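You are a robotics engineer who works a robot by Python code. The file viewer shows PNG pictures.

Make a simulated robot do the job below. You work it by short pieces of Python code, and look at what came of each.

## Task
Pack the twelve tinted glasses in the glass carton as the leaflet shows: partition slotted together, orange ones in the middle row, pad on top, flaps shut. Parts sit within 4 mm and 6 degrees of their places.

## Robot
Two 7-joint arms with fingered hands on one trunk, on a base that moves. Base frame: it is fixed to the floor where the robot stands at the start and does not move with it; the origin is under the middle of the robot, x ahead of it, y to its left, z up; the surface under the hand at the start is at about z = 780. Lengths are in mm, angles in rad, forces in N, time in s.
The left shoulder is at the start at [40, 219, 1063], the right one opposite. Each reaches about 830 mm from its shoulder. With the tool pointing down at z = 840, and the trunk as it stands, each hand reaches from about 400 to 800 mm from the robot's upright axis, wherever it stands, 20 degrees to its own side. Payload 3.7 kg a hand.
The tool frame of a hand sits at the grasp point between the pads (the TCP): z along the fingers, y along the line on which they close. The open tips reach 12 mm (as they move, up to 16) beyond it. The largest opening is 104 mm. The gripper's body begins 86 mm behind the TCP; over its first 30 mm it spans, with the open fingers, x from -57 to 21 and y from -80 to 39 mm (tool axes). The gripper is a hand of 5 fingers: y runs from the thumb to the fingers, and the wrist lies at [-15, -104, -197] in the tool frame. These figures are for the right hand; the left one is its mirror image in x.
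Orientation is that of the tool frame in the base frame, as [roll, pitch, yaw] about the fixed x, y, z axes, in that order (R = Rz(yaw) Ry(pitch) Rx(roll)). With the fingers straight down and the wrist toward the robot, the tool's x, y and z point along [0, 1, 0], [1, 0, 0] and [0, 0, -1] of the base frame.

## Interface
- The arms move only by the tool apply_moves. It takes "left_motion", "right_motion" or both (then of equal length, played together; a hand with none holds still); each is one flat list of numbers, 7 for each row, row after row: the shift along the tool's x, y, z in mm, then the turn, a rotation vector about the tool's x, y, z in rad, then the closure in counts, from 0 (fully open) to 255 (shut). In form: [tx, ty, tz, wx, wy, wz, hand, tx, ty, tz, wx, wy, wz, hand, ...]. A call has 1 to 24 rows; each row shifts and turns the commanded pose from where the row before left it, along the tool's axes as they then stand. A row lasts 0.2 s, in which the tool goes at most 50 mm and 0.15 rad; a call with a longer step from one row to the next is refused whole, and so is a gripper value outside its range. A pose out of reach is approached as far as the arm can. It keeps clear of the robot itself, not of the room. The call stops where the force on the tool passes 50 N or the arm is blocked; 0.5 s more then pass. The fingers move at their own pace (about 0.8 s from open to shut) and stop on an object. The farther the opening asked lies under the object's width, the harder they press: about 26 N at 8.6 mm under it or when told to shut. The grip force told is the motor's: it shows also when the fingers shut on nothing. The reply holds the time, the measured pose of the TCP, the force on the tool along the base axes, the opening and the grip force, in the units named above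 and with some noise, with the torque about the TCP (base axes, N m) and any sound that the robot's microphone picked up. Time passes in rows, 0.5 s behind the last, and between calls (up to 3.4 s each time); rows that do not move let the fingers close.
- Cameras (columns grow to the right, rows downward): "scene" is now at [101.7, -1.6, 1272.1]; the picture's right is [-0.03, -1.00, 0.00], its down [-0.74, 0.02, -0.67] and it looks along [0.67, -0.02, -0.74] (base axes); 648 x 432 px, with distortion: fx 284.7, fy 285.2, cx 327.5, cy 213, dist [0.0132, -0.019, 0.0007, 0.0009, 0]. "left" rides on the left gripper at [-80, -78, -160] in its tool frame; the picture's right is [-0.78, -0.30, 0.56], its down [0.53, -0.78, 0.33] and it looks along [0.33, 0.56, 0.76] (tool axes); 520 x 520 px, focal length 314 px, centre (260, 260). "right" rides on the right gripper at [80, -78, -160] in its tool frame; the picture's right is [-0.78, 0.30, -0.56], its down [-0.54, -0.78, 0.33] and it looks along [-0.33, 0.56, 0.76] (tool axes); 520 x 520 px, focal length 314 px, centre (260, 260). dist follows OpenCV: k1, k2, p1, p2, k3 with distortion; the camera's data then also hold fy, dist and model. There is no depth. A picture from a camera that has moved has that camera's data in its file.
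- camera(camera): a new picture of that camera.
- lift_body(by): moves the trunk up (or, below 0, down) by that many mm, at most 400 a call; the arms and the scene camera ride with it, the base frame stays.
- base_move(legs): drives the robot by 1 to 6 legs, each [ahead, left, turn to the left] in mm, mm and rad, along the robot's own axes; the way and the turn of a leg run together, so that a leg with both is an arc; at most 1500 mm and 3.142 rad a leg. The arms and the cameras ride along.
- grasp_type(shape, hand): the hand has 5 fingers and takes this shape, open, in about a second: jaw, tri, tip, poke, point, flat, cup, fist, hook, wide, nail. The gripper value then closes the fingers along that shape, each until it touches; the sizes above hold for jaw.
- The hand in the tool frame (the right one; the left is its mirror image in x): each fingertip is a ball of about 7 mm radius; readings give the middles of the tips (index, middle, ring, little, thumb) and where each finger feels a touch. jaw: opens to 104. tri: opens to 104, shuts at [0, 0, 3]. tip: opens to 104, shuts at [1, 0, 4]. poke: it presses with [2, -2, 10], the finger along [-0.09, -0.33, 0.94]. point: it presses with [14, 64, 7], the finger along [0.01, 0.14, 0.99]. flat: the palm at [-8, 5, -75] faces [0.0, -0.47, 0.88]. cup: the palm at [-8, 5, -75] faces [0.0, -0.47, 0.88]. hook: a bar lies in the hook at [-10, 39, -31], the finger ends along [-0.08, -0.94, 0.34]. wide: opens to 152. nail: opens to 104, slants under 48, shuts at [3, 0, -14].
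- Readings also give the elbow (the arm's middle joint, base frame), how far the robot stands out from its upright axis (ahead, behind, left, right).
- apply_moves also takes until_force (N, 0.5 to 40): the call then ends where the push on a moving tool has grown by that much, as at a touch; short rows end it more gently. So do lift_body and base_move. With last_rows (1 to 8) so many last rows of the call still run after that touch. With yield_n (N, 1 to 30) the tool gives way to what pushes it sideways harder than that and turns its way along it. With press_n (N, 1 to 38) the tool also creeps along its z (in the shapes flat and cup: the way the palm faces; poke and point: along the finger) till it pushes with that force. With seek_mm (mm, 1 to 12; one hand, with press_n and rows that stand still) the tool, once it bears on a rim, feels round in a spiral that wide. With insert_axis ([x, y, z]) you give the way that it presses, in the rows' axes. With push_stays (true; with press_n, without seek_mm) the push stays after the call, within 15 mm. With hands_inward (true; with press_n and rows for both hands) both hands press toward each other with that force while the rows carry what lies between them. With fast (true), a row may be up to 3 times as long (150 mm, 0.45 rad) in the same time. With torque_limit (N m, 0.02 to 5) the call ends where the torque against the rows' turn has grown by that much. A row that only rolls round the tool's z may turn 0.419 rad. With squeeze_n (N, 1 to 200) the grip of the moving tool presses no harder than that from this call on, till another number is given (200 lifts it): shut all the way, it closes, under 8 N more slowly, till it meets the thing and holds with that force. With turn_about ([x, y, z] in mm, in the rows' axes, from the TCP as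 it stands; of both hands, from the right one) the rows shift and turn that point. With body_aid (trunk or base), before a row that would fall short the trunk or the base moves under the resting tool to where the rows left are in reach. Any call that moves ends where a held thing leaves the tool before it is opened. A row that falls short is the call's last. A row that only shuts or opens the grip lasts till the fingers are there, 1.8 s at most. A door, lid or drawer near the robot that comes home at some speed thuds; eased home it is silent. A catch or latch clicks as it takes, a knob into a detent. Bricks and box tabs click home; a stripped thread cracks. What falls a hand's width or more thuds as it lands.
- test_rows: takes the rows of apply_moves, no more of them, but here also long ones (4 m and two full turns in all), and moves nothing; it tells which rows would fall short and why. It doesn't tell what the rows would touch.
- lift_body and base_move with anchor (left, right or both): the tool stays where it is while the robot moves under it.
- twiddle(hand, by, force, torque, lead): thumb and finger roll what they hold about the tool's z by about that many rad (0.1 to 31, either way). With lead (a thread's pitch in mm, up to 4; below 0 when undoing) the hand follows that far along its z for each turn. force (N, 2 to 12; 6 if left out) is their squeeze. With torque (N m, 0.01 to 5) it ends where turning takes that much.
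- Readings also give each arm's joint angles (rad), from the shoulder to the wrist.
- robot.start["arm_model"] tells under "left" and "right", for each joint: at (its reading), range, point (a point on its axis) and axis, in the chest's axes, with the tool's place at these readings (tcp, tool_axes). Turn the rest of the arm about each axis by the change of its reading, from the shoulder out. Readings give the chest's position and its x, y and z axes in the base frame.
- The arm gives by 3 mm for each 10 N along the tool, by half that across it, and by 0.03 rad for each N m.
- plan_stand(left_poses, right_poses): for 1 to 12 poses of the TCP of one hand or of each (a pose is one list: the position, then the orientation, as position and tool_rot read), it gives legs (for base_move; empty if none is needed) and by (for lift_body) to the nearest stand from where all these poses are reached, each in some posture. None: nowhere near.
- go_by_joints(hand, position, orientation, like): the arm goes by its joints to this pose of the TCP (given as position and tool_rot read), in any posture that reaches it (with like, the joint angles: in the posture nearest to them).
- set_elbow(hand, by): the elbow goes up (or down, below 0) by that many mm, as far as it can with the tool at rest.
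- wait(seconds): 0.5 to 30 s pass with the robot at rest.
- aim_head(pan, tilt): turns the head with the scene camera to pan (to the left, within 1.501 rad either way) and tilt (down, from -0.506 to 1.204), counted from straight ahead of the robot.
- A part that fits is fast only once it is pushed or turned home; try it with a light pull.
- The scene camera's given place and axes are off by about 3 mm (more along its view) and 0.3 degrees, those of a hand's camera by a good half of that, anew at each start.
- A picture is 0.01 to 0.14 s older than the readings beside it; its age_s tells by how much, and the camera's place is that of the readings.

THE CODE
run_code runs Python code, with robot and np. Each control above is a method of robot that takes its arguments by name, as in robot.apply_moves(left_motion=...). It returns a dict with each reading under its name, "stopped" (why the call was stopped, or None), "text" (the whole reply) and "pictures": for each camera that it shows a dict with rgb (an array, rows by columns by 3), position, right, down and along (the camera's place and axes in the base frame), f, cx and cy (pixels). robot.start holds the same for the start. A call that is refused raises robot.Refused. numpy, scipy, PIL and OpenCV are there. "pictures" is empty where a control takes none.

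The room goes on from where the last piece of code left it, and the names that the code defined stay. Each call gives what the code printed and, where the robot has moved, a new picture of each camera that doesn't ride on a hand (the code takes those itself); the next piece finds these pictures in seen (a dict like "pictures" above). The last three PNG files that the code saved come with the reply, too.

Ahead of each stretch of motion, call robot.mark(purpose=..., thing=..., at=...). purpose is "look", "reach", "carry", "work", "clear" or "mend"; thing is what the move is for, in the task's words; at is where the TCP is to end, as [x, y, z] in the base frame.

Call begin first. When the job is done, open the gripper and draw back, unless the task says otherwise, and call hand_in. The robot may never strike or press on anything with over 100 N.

Request:
begin()

```text
The code runs in /workdir/runs/start0.
clock: 0.0
left_position: [535.0, 247.9, 1072.5]
left_tool_rot: [-3.14, -0.001, 1.572]
left_ft_force: [-0.1, -0.6, -0.4]
left_torque: [0.0, -0.03, 0.04]
left_finger_gap: 103.8
left_finger_force: 0.1
left_shape: jaw
left_fingertips: [[-5.0, 58.1, 2.5], [10.3, 59.1, 3.7], [28.2, 61.2, 0.5], [43.2, 56.6, -19.0], [-0.1, -59.1, 2.5]]
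left_joint angles: [1.471, 0.675, -0.67, 1.655, 1.004, -1.934, 0.609]
left_elbow: [297.7, 409.5, 1052.1]
right_position: [496.7, -148.3, 1051.1]
right_tool_rot: [-3.142, 0.0, 1.57]
right_ft_force: [0.3, 0.1, 0.9]
right_torque: [0.0, 0.02, 0.01]
right_finger_gap: 103.6
right_finger_force: 0.1
right_shape: jaw
right_fingertips: [[6.3, 57.7, 2.8], [-10.8, 59.6, 4.3], [-28.1, 59.3, -0.2], [-43.2, 57.7, -19.1], [-0.4, -59.0, 2.1]]
right_joint angles: [1.667, 0.648, -1.047, 1.843, -1.955, 1.833, -2.114]
right_elbow: [300.4, -398.1, 1098.8]
trunk travel left (down, up): [-300.0, 171.0]
robot x, y, heading: [-1.0, -0.6, 0.001]
stands out: [611.0, 398.0, 488.0, 471.0]
chest position: [2.4, 0.7, 1061.1]
chest axes: [[1.0, 0.0, -0.0022], [0.0, 1.0, -0.0003], [0.0022, 0.0003, 1.0]]
head pan, tilt: [-0.024, 0.834]
at 0 s; pictures: scene
```

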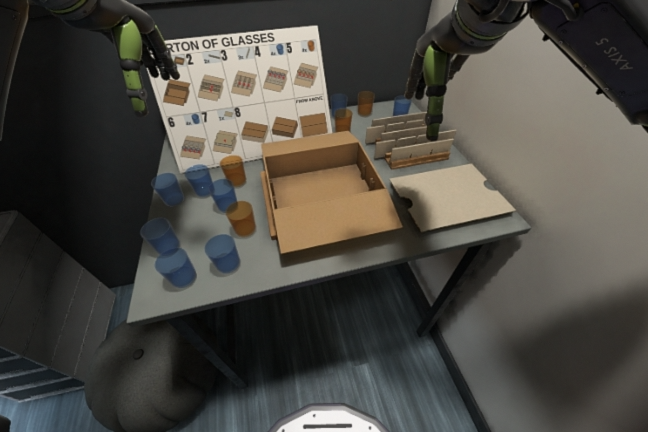

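```python
import numpy as np, cv2, json
from PIL import Image
print(robot.start.keys())
print(json.dumps(robot.start['arm_model'],default=str)[:3000])
P={}
for c in ['scene','left','right']:
    r=robot.camera(camera=c)
    p=r['pictures'][c]; P[c]=p
    print(c,{k:v for k,v in p.items() if k!='rgb'})
    im=Image.fromarray(p['rgb'])
    s=3 if c=='scene' else 2
    im.resize((im.width*s,im.height*s),Image.LANCZOS).save(c+'.png')
print(r['text'])
```

```text
dict_keys(['stopped', 'text', 'clock', 'left_position', 'left_tool_rot', 'left_ft_force', 'left_torque', 'left_finger_gap', 'left_finger_force', 'left_shape', 'left_fingertips', 'left_joint angles', 'left_elbow', 'right_position', 'right_tool_rot', 'right_ft_force', 'right_torque', 'right_finger_gap', 'right_finger_force', 'right_shape', 'right_fingertips', 'right_joint angles', 'right_elbow', 'trunk travel left (down, up)', 'robot x, y, heading', 'stands out', 'chest position', 'chest axes', 'head pan, tilt', 'pictures', 'arm_model'])
{"left": {"at": [1.47096, 0.67579, -0.66968, 1.65422, 1.00374, -1.93313, 0.60895], "range": [[-1.15192, 2.96706], [-0.40143, 2.56563], [-2.56563, 2.56563], [0.03491, 2.51327], [-2.86234, 2.86234], [-2.00713, 2.00713], [-3.00197, 3.00197]], "point": [[37.7, 150.3, 0.7], [37.7, 218.8, 0.7], [111.6, 278.4, -6.5], [293.3, 407.6, -8.5], [346.7, 369.1, 61.1], [425.6, 262.6, 209.6], [458.9, 262.6, 165.8]], "axis": [[0.0, -1.0, -0.0003], [0.0976, -0.0003, 0.9952], [-0.7765, -0.6256, 0.076], [0.4275, -0.6115, -0.6658], [-0.3966, 0.5349, -0.746], [-0.4556, -0.8202, -0.3459], [-0.6046, -0.0001, 0.7965]], "slides": [false, false, false, false, false, false, false], "tcp": [530.8, 247.6, 12.8], "tool_axes": [[0.0, 1.0, 0.0002], [1.0, 0.0, 0.0035], [0.0035, 0.0002, -1.0]]}, "right": {"at": [1.66609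, 0.64787, -1.04702, 1.84237, -1.95459, 1.83242, -2.11377], "range": [[-1.15192, 2.96706], [-0.40143, 2.56563], [-2.56563, 2.56563], [0.03491, 2.51327], [-2.86234, 2.86234], [-2.00713, 2.00713], [-3.00197, 3.00197]], "point": [[37.7, -150.9, 0.6], [37.7, -219.5, 0.6], [113.2, -276.9, 8.0], [298.9, -397.1, 36.2], [339.3, -327.5, 88.2], [387.3, -162.9, 189.3], [420.6, -162.9, 145.5]], "axis": [[0.0, -1.0, -0.0003], [0.0974, 0.0003, -0.9952], [0.7936, -0.6035, 0.0774], [-0.3847, -0.3991, 0.8323], [0.2411, 0.8269, 0.508], [-0.6821, 0.5168, -0.5174], [0.6045, 0.0003, -0.7966]], "slides": [false, false, false, false, false, false, false], "tcp": [492.4, -147.8, -7.6], "tool_axes": [[-0.0001, 1.0, 0.0003], [1.0, 0.0001, 0.0033], [0.0033, 0.0003, -1.0]]}}
scene {'position': array([ 101.7,   -1.6, 1272.1]), 'right': array([-2.520e-02, -9.997e-01,  4.000e-04]), 'down': array([-0.7424,  0.0185, -0.6697]), 'along': array([ 0.6695, -0.0172, -0.7426]), 'f': 284.7, 'cx': 327.5, 'cy': 213.0, 'fy': 285.2, 'dist': array([ 0.0132, -0.019 ,  0.0007,  0.0009,  0.    ]), 'model': 'radial', 'age_s': 0.045}
left {'position': array([ 458.5,  168.6, 1231.9]), 'right': array([-0.2977, -0.776 , -0.5562]), 'down': array([-0.7762,  0.5359, -0.3322]), 'along': array([ 0.5558,  0.3328, -0.7617]), 'f': 313.7, 'cx': 260.0, 'cy': 260.0, 'age_s': 0.042}
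right {'position': array([ 420.1,  -67.6, 1212. ]), 'right': array([ 0.2962, -0.7761,  0.5567]), 'down': array([-0.778 , -0.5342, -0.3307]), 'along': array([ 0.5541, -0.3352, -0.762 ]), 'f': 313.7, 'cx': 260.0, 'cy': 260.0, 'age_s': 0.04}
taken
at 0 s; pictures: scene.png, left.png, right.png
```

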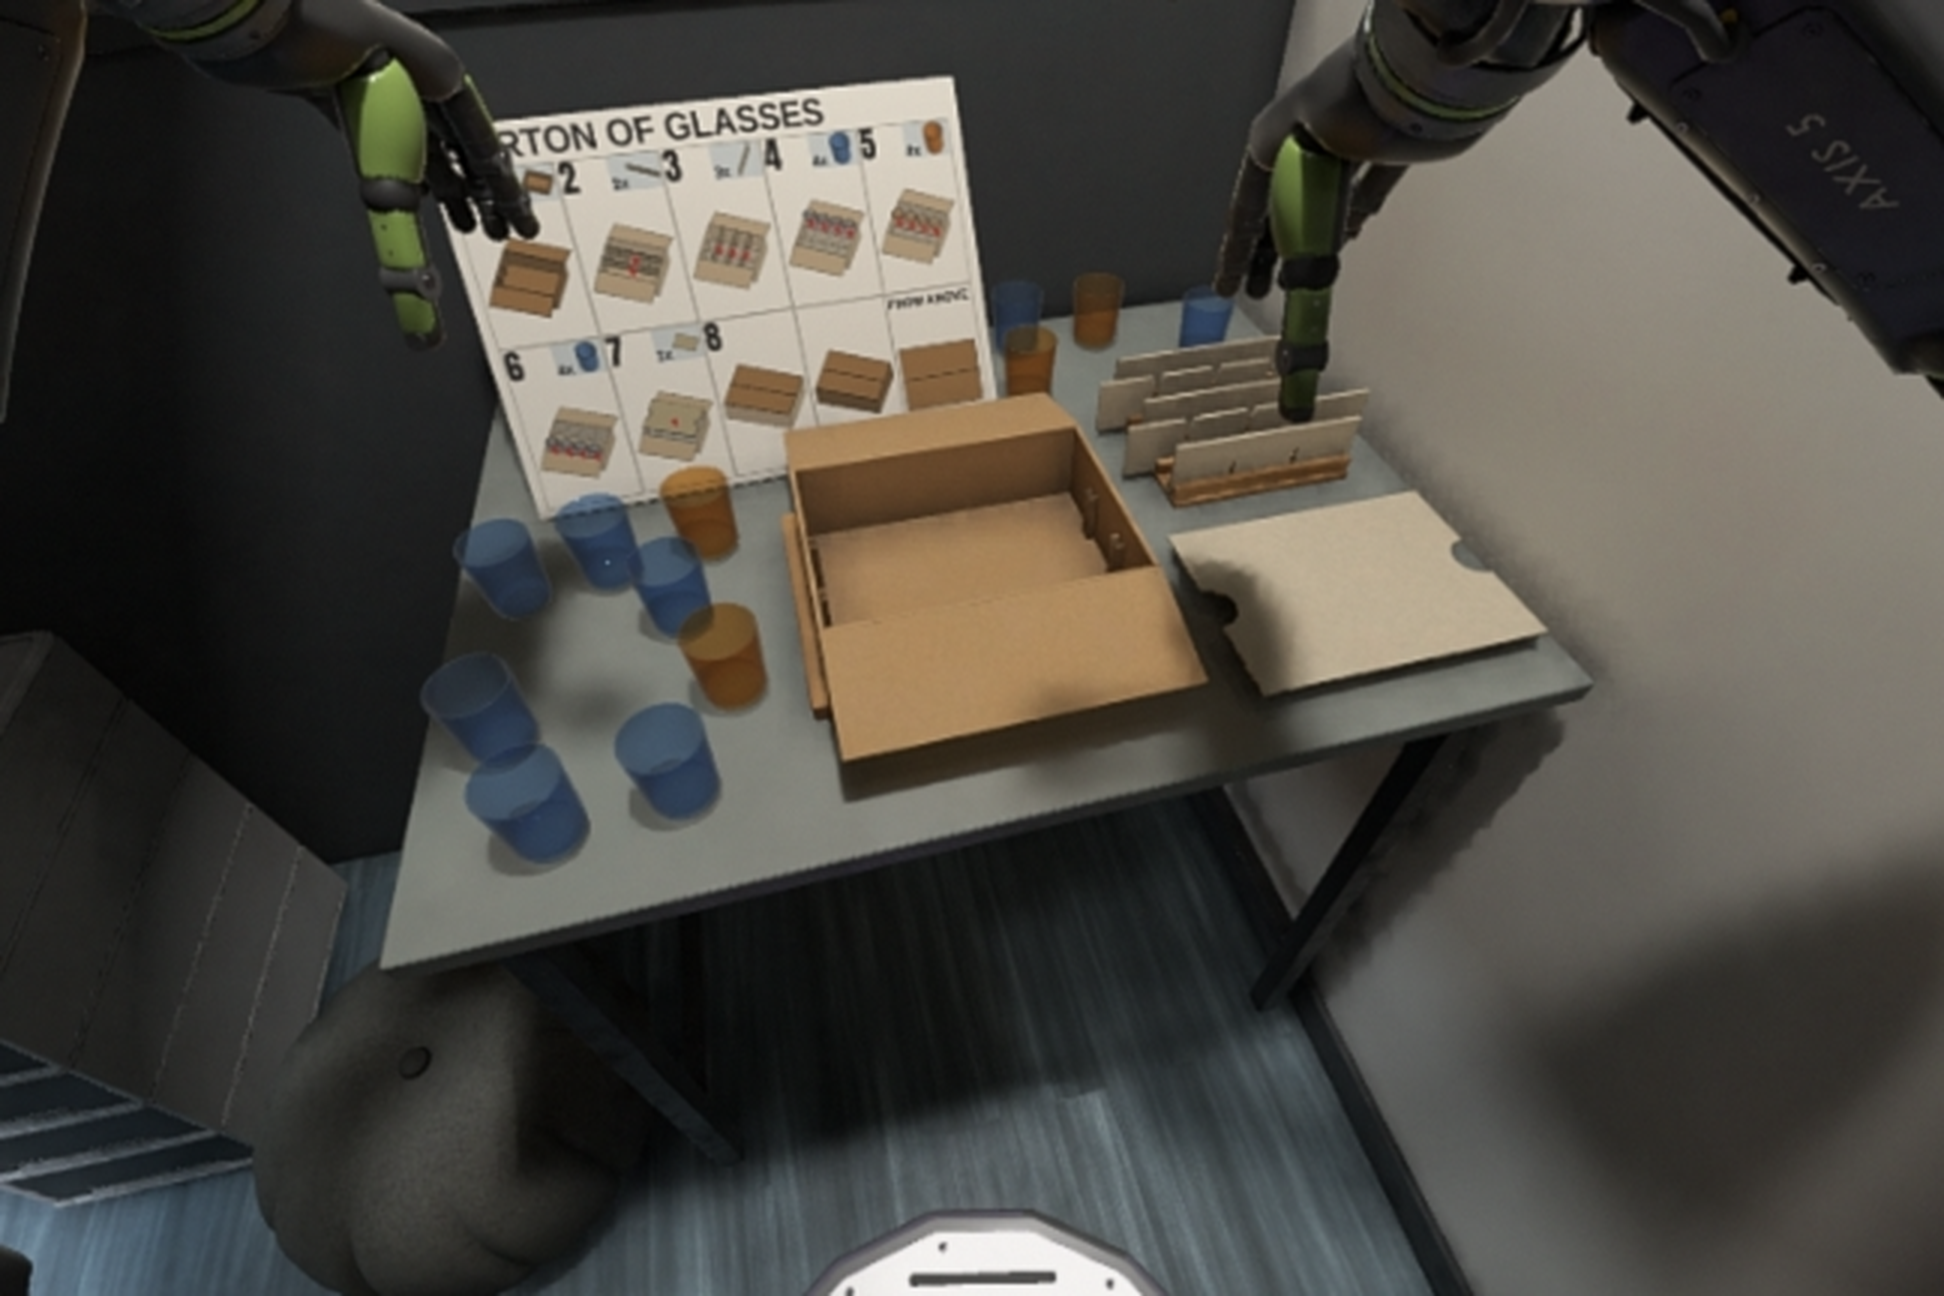

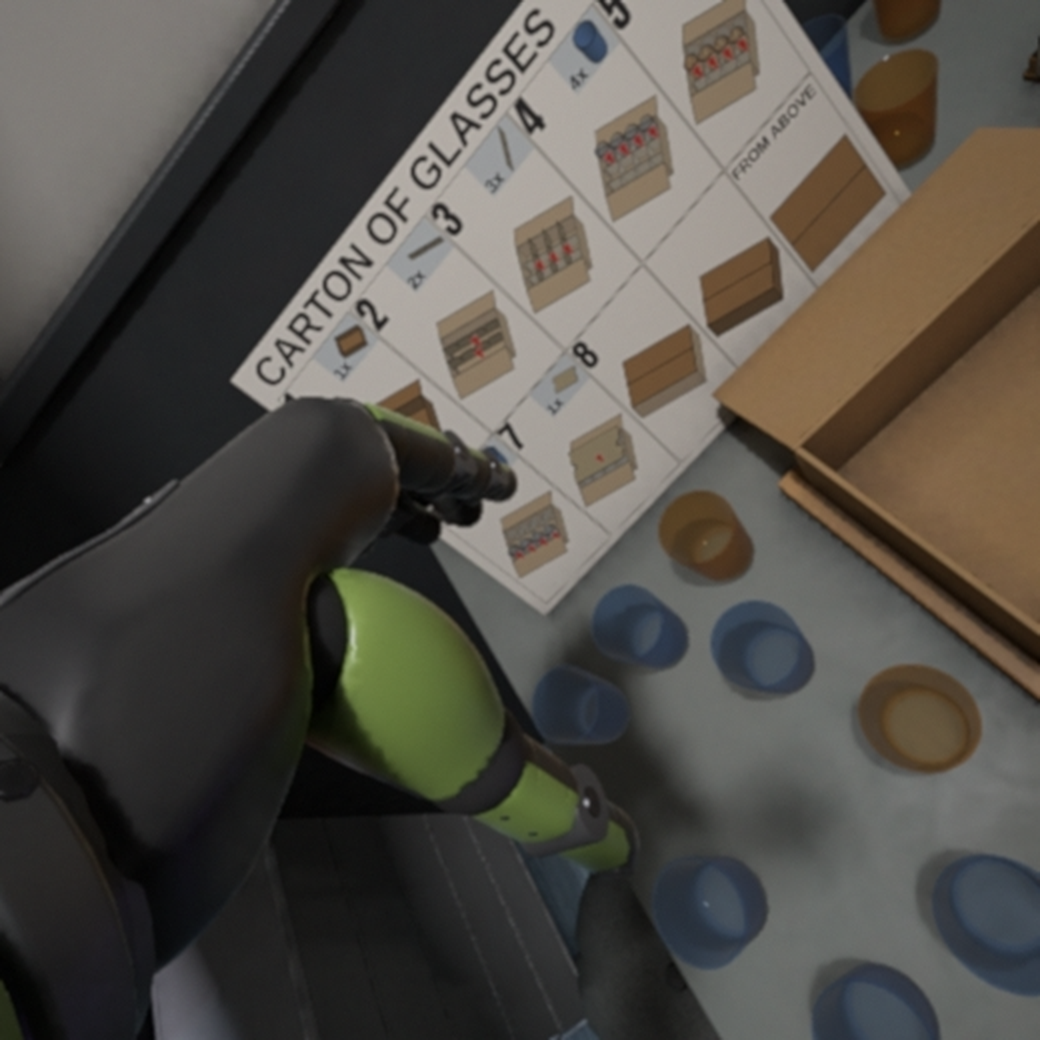

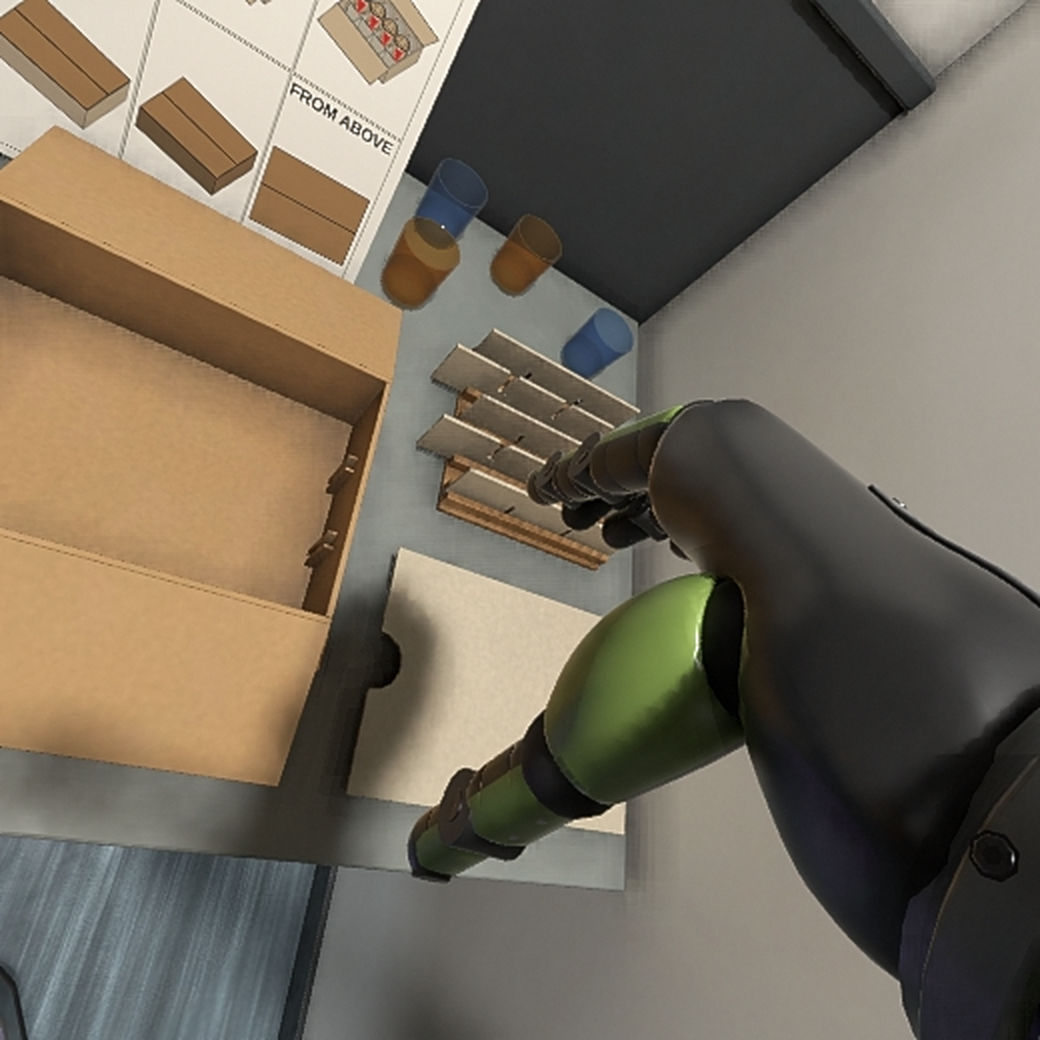

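```python
lib = r'''
import numpy as np, cv2
from PIL import Image, ImageDraw
from scipy.spatial.transform import Rotation as Rot
def snap(robot,c,n=4):
    acc=None
    for i in range(n):
        p=robot.camera(camera=c)['pictures'][c]
        a=p['rgb'].astype(np.float32)
        acc=a if acc is None else acc+a
    p=dict(p); p['rgb']=np.clip(acc/n+0.5,0,255).astype(np.uint8); return p
def Kd(p):
    K=np.array([[p['f'],0,p['cx']],[0,p.get('fy',p['f']),p['cy']],[0,0,1.]])
    d=np.array(p.get('dist',np.zeros(5)),float)
    return K,d
def Rc(p):
    M=np.array([p['right'],p['down'],p['along']],float)
    U,S,V=np.linalg.svd(M); return U@V
def proj(p,X):
    X=np.atleast_2d(np.array(X,float)); K,d=Kd(p)
    Y=(X-p['position'])@Rc(p).T
    z=np.where(Y[:,2]>1,Y[:,2],1e-3)
    x=Y[:,0]/z; y=Y[:,1]/z
    r2=np.minimum(x*x+y*y,3.0); k=1+d[0]*r2+d[1]*r2**2+d[4]*r2**3
    xd=x*k+2*d[2]*x*y+d[3]*(r2+2*x*x); yd=y*k+d[2]*(r2+2*y*y)+2*d[3]*x*y
    return np.stack([K[0,0]*xd+K[0,2],K[1,1]*yd+K[1,2]],1)
def ray(p,uv):
    K,d=Kd(p)
    q=cv2.undistortPoints(np.array(uv,float).reshape(1,1,2),K,d).ravel()
    v=Rc(p).T@np.array([q[0],q[1],1.]); return v/np.linalg.norm(v)
def onz(p,uv,z):
    v=ray(p,uv); o=np.array(p['position']); return o+v*(z-o[2])/v[2]
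def onplane(p,uv,p0,n):
    v=ray(p,uv); o=np.array(p['position']); n=np.array(n,float); return o+v*((np.array(p0)-o)@n)/(v@n)
def tri(*obs):
    A=np.zeros((3,3)); b=np.zeros(3)
    for p,uv in obs:
        v=ray(p,uv); M=np.eye(3)-np.outer(v,v); A+=M; b+=M@p['position']
    X=np.linalg.solve(A,b)
    return X,[np.round(proj(p,X)[0]-np.array(uv),1).tolist() for p,uv in obs]
def crop(p,box,s,name,grid=10,pts=None,lines=None,gamma=1.0):
    x0,y0,x1,y1=[int(v) for v in box]
    W,H=int((x1-x0)*s),int((y1-y0)*s)
    # output pixel (i,j) <-> source coordinate x0+i/s (source pixel centres at integers)
    M=np.array([[1/s,0,x0],[0,1/s,y0]],np.float32)
    a=cv2.warpAffine(p['rgb'],M,(W,H),flags=cv2.INTER_CUBIC|cv2.WARP_INVERSE_MAP)
    if gamma!=1: a=(255*(a/255.)**gamma).astype(np.uint8)
    im=Image.fromarray(a); D=ImageDraw.Draw(im,'RGBA')
    if grid:
        for x in range((x0+grid-1)//grid*grid,x1,grid):
            D.line([((x-x0)*s,0),((x-x0)*s,8)],fill=(255,255,0,255)); D.text(((x-x0)*s+2,8),str(x),fill=(255,255,0,255))
            for y in range((y0+grid-1)//grid*grid,y1,grid):
                D.point([((x-x0)*s,(y-y0)*s),((x-x0)*s+1,(y-y0)*s),((x-x0)*s,(y-y0)*s+1),((x-x0)*s+1,(y-y0)*s+1)],fill=(0,255,255,200))
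        for y in range((y0+grid-1)//grid*grid,y1,grid):
            D.line([(0,(y-y0)*s),(8,(y-y0)*s)],fill=(255,255,0,255)); D.text((10,(y-y0)*s-5),str(y),fill=(255,255,0,255))
    if pts is not None:
        for u in proj(p,pts):
            a,b=(u[0]-x0)*s,(u[1]-y0)*s; D.ellipse([a-3,b-3,a+3,b+3],outline=(255,0,0,255))
    if lines is not None:
        for L in lines:
            L=np.array(L,float)
            Q=np.concatenate([np.linspace(L[i],L[i+1],6) for i in range(len(L)-1)])
            u=(proj(p,Q)-[x0,y0])*s
            D.line([tuple(v) for v in u],fill=(255,0,0,170),width=1)
    im.save(name); return im
def rect(p,o,ex,ey,ra,rb,s,name,grid=20,gamma=1.0,pts=None):
    # picture of the plane o+a*ex+b*ey ; a to the right, b upward
    a=np.arange(ra[0],ra[1],1/s); b=np.arange(rb[1],rb[0],-1/s)
    A,B=np.meshgrid(a,b)
    X=np.array(o,float)+A[...,None]*np.array(ex,float)+B[...,None]*np.array(ey,float)
    u=proj(p,X.reshape(-1,3)).reshape(len(b),len(a),2).astype(np.float32)
    img=cv2.remap(p['rgb'],u[...,0],u[...,1],cv2.INTER_CUBIC)
    if gamma!=1: img=(255*(img/255.)**gamma).astype(np.uint8)
    im=Image.fromarray(img); D=ImageDraw.Draw(im,'RGBA')
    if grid:
        for x in range(int(np.ceil(ra[0]/grid))*grid,int(ra[1]),grid):
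            D.line([((x-ra[0])*s,0),((x-ra[0])*s,im.height)],fill=(0,255,255,45)); D.text(((x-ra[0])*s+2,2),str(x),fill=(255,255,0,255))
        for y in range(int(np.ceil(rb[0]/grid))*grid,int(rb[1]),grid):
            D.line([(0,(rb[1]-y)*s),(im.width,(rb[1]-y)*s)],fill=(0,255,255,45)); D.text((2,(rb[1]-y)*s-11),str(y),fill=(255,255,0,255))
    if pts is not None:
        for q in pts:
            x,y=(q[0]-ra[0])*s,(rb[1]-q[1])*s; r=(q[2]*s if len(q)>2 else 3); D.ellipse([x-r,y-r,x+r,y+r],outline=(255,0,0,255))
    if name: im.save(name)
    return im
'''
open('lib.py','w').write(lib); exec(lib)
np.set_printoptions(precision=2,suppress=True,linewidth=150)
S0=snap(robot,'scene',8); L0=snap(robot,'left',8); R0=snap(robot,'right',8)
print(robot.camera(camera='scene').get('clock'))
crop(L0,(170,0,420,300),5,'a.png',grid=0)
crop(S0,(340,80,540,240),8,'b.png')
crop(R0,(140,60,340,300),6,'c.png')
```

```text
None
at 0 s; pictures: a.png, b.png, c.png
```

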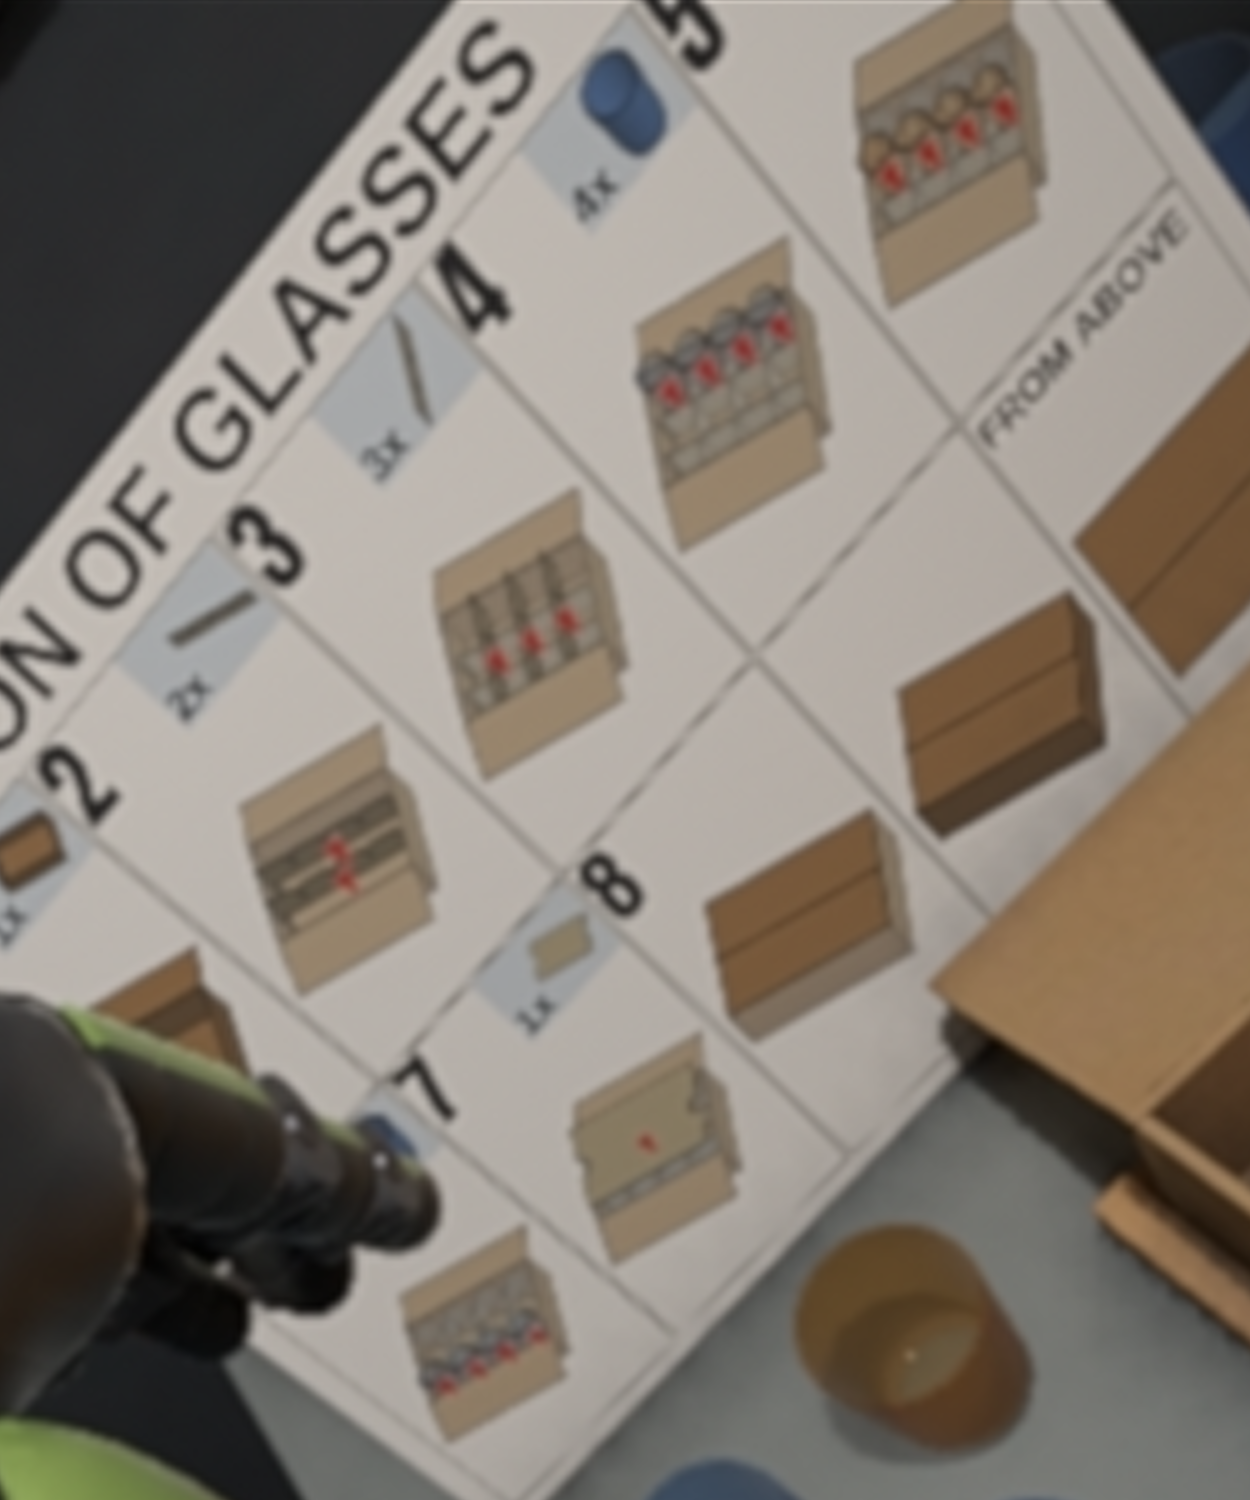

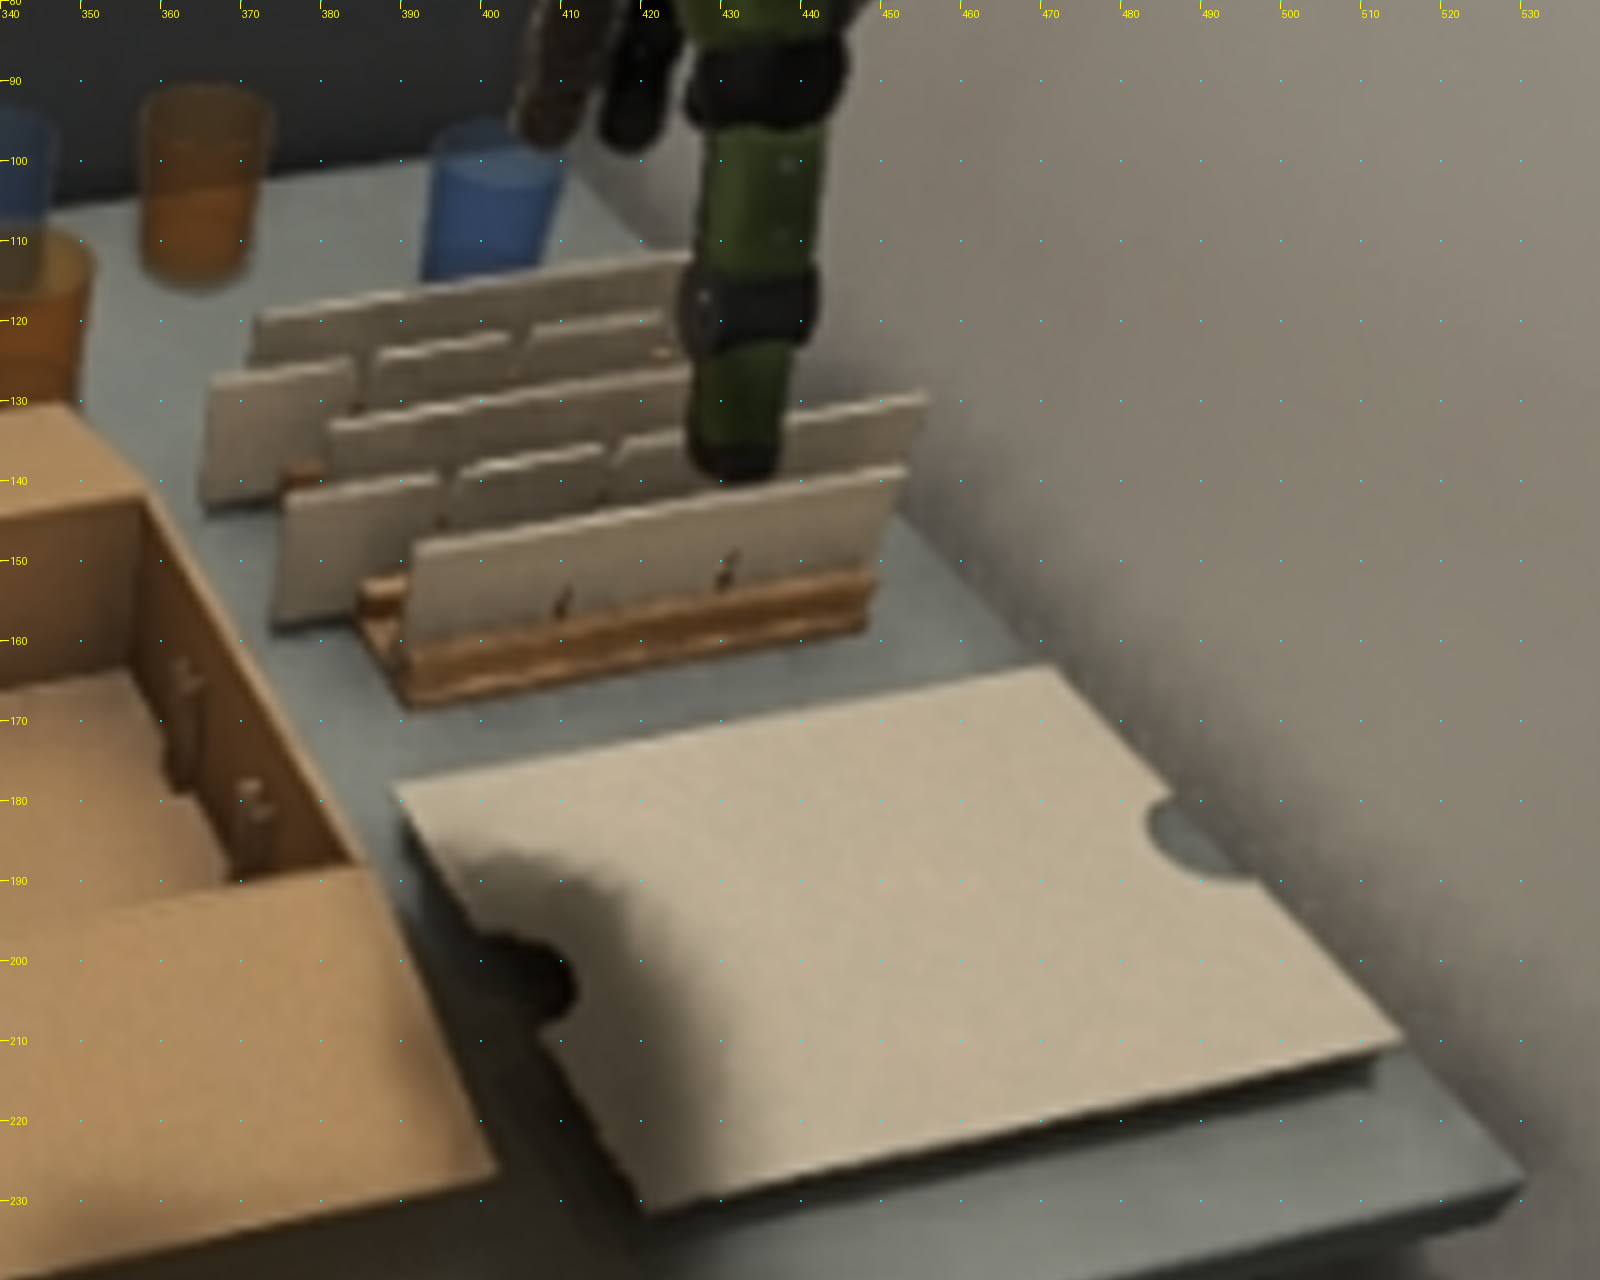

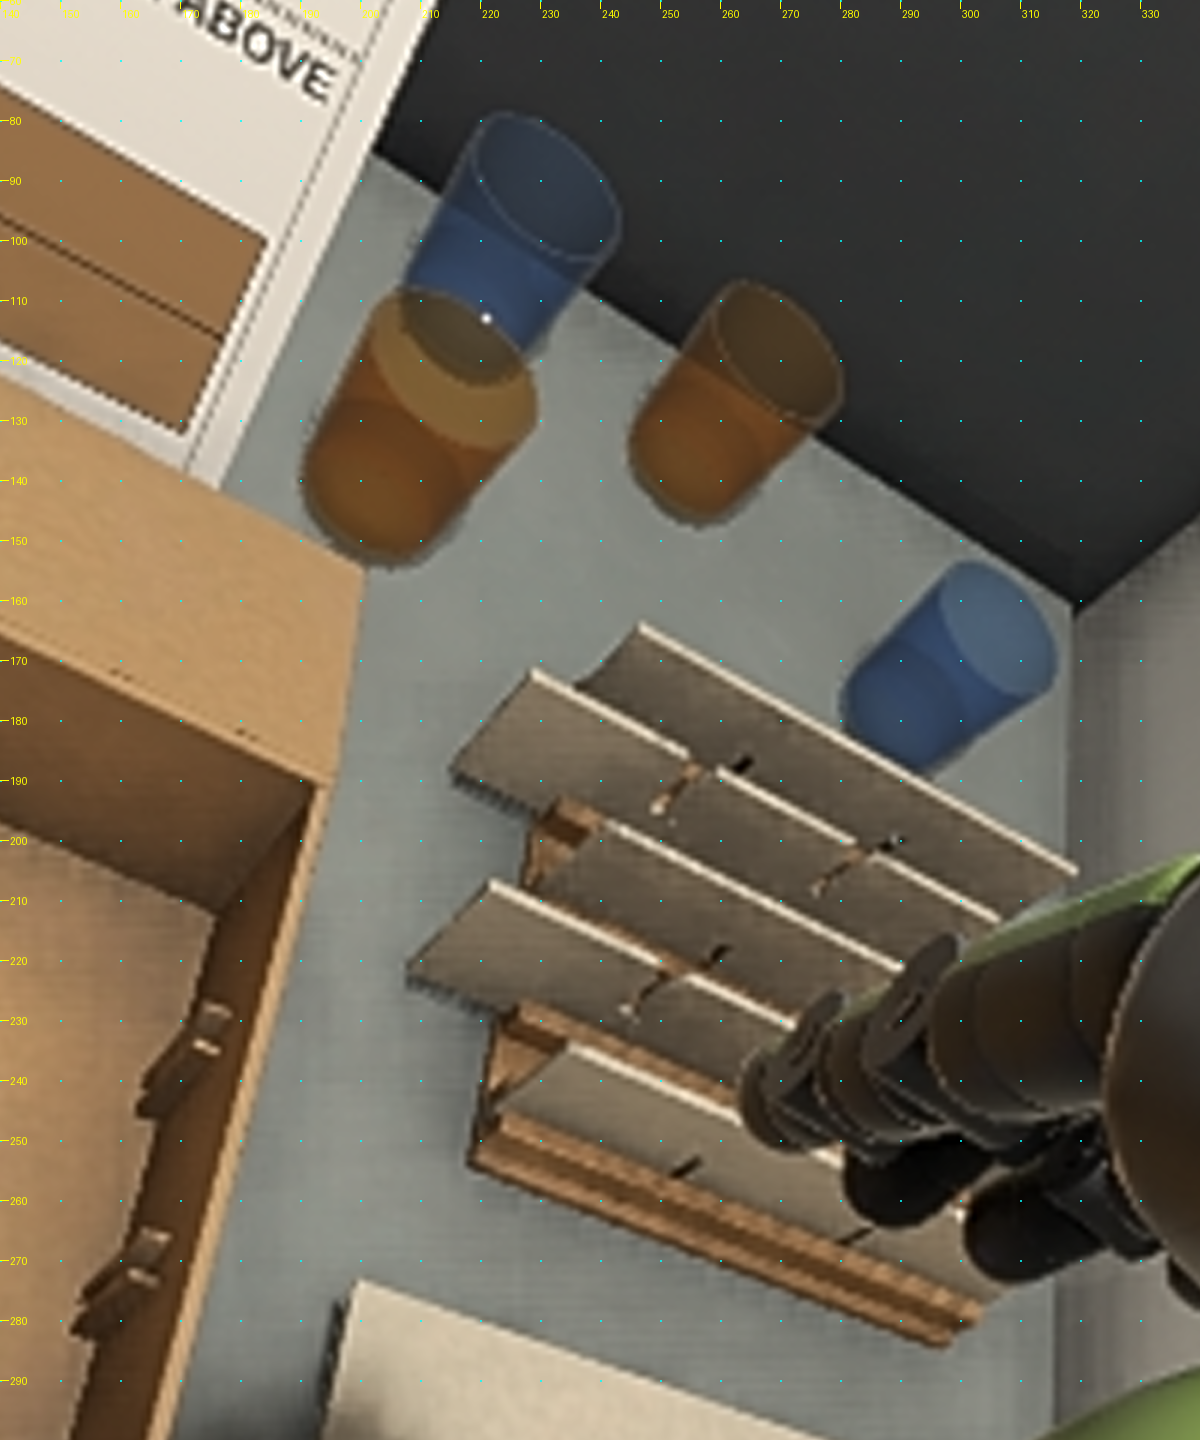

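```python
crop(S0,(250,120,410,270),9,'a.png')
crop(R0,(0,50,220,410),5,'b.png')
crop(L0,(340,50,520,370),5,'c.png')
```

```text
at 0 s; pictures: a.png, b.png, c.png
```

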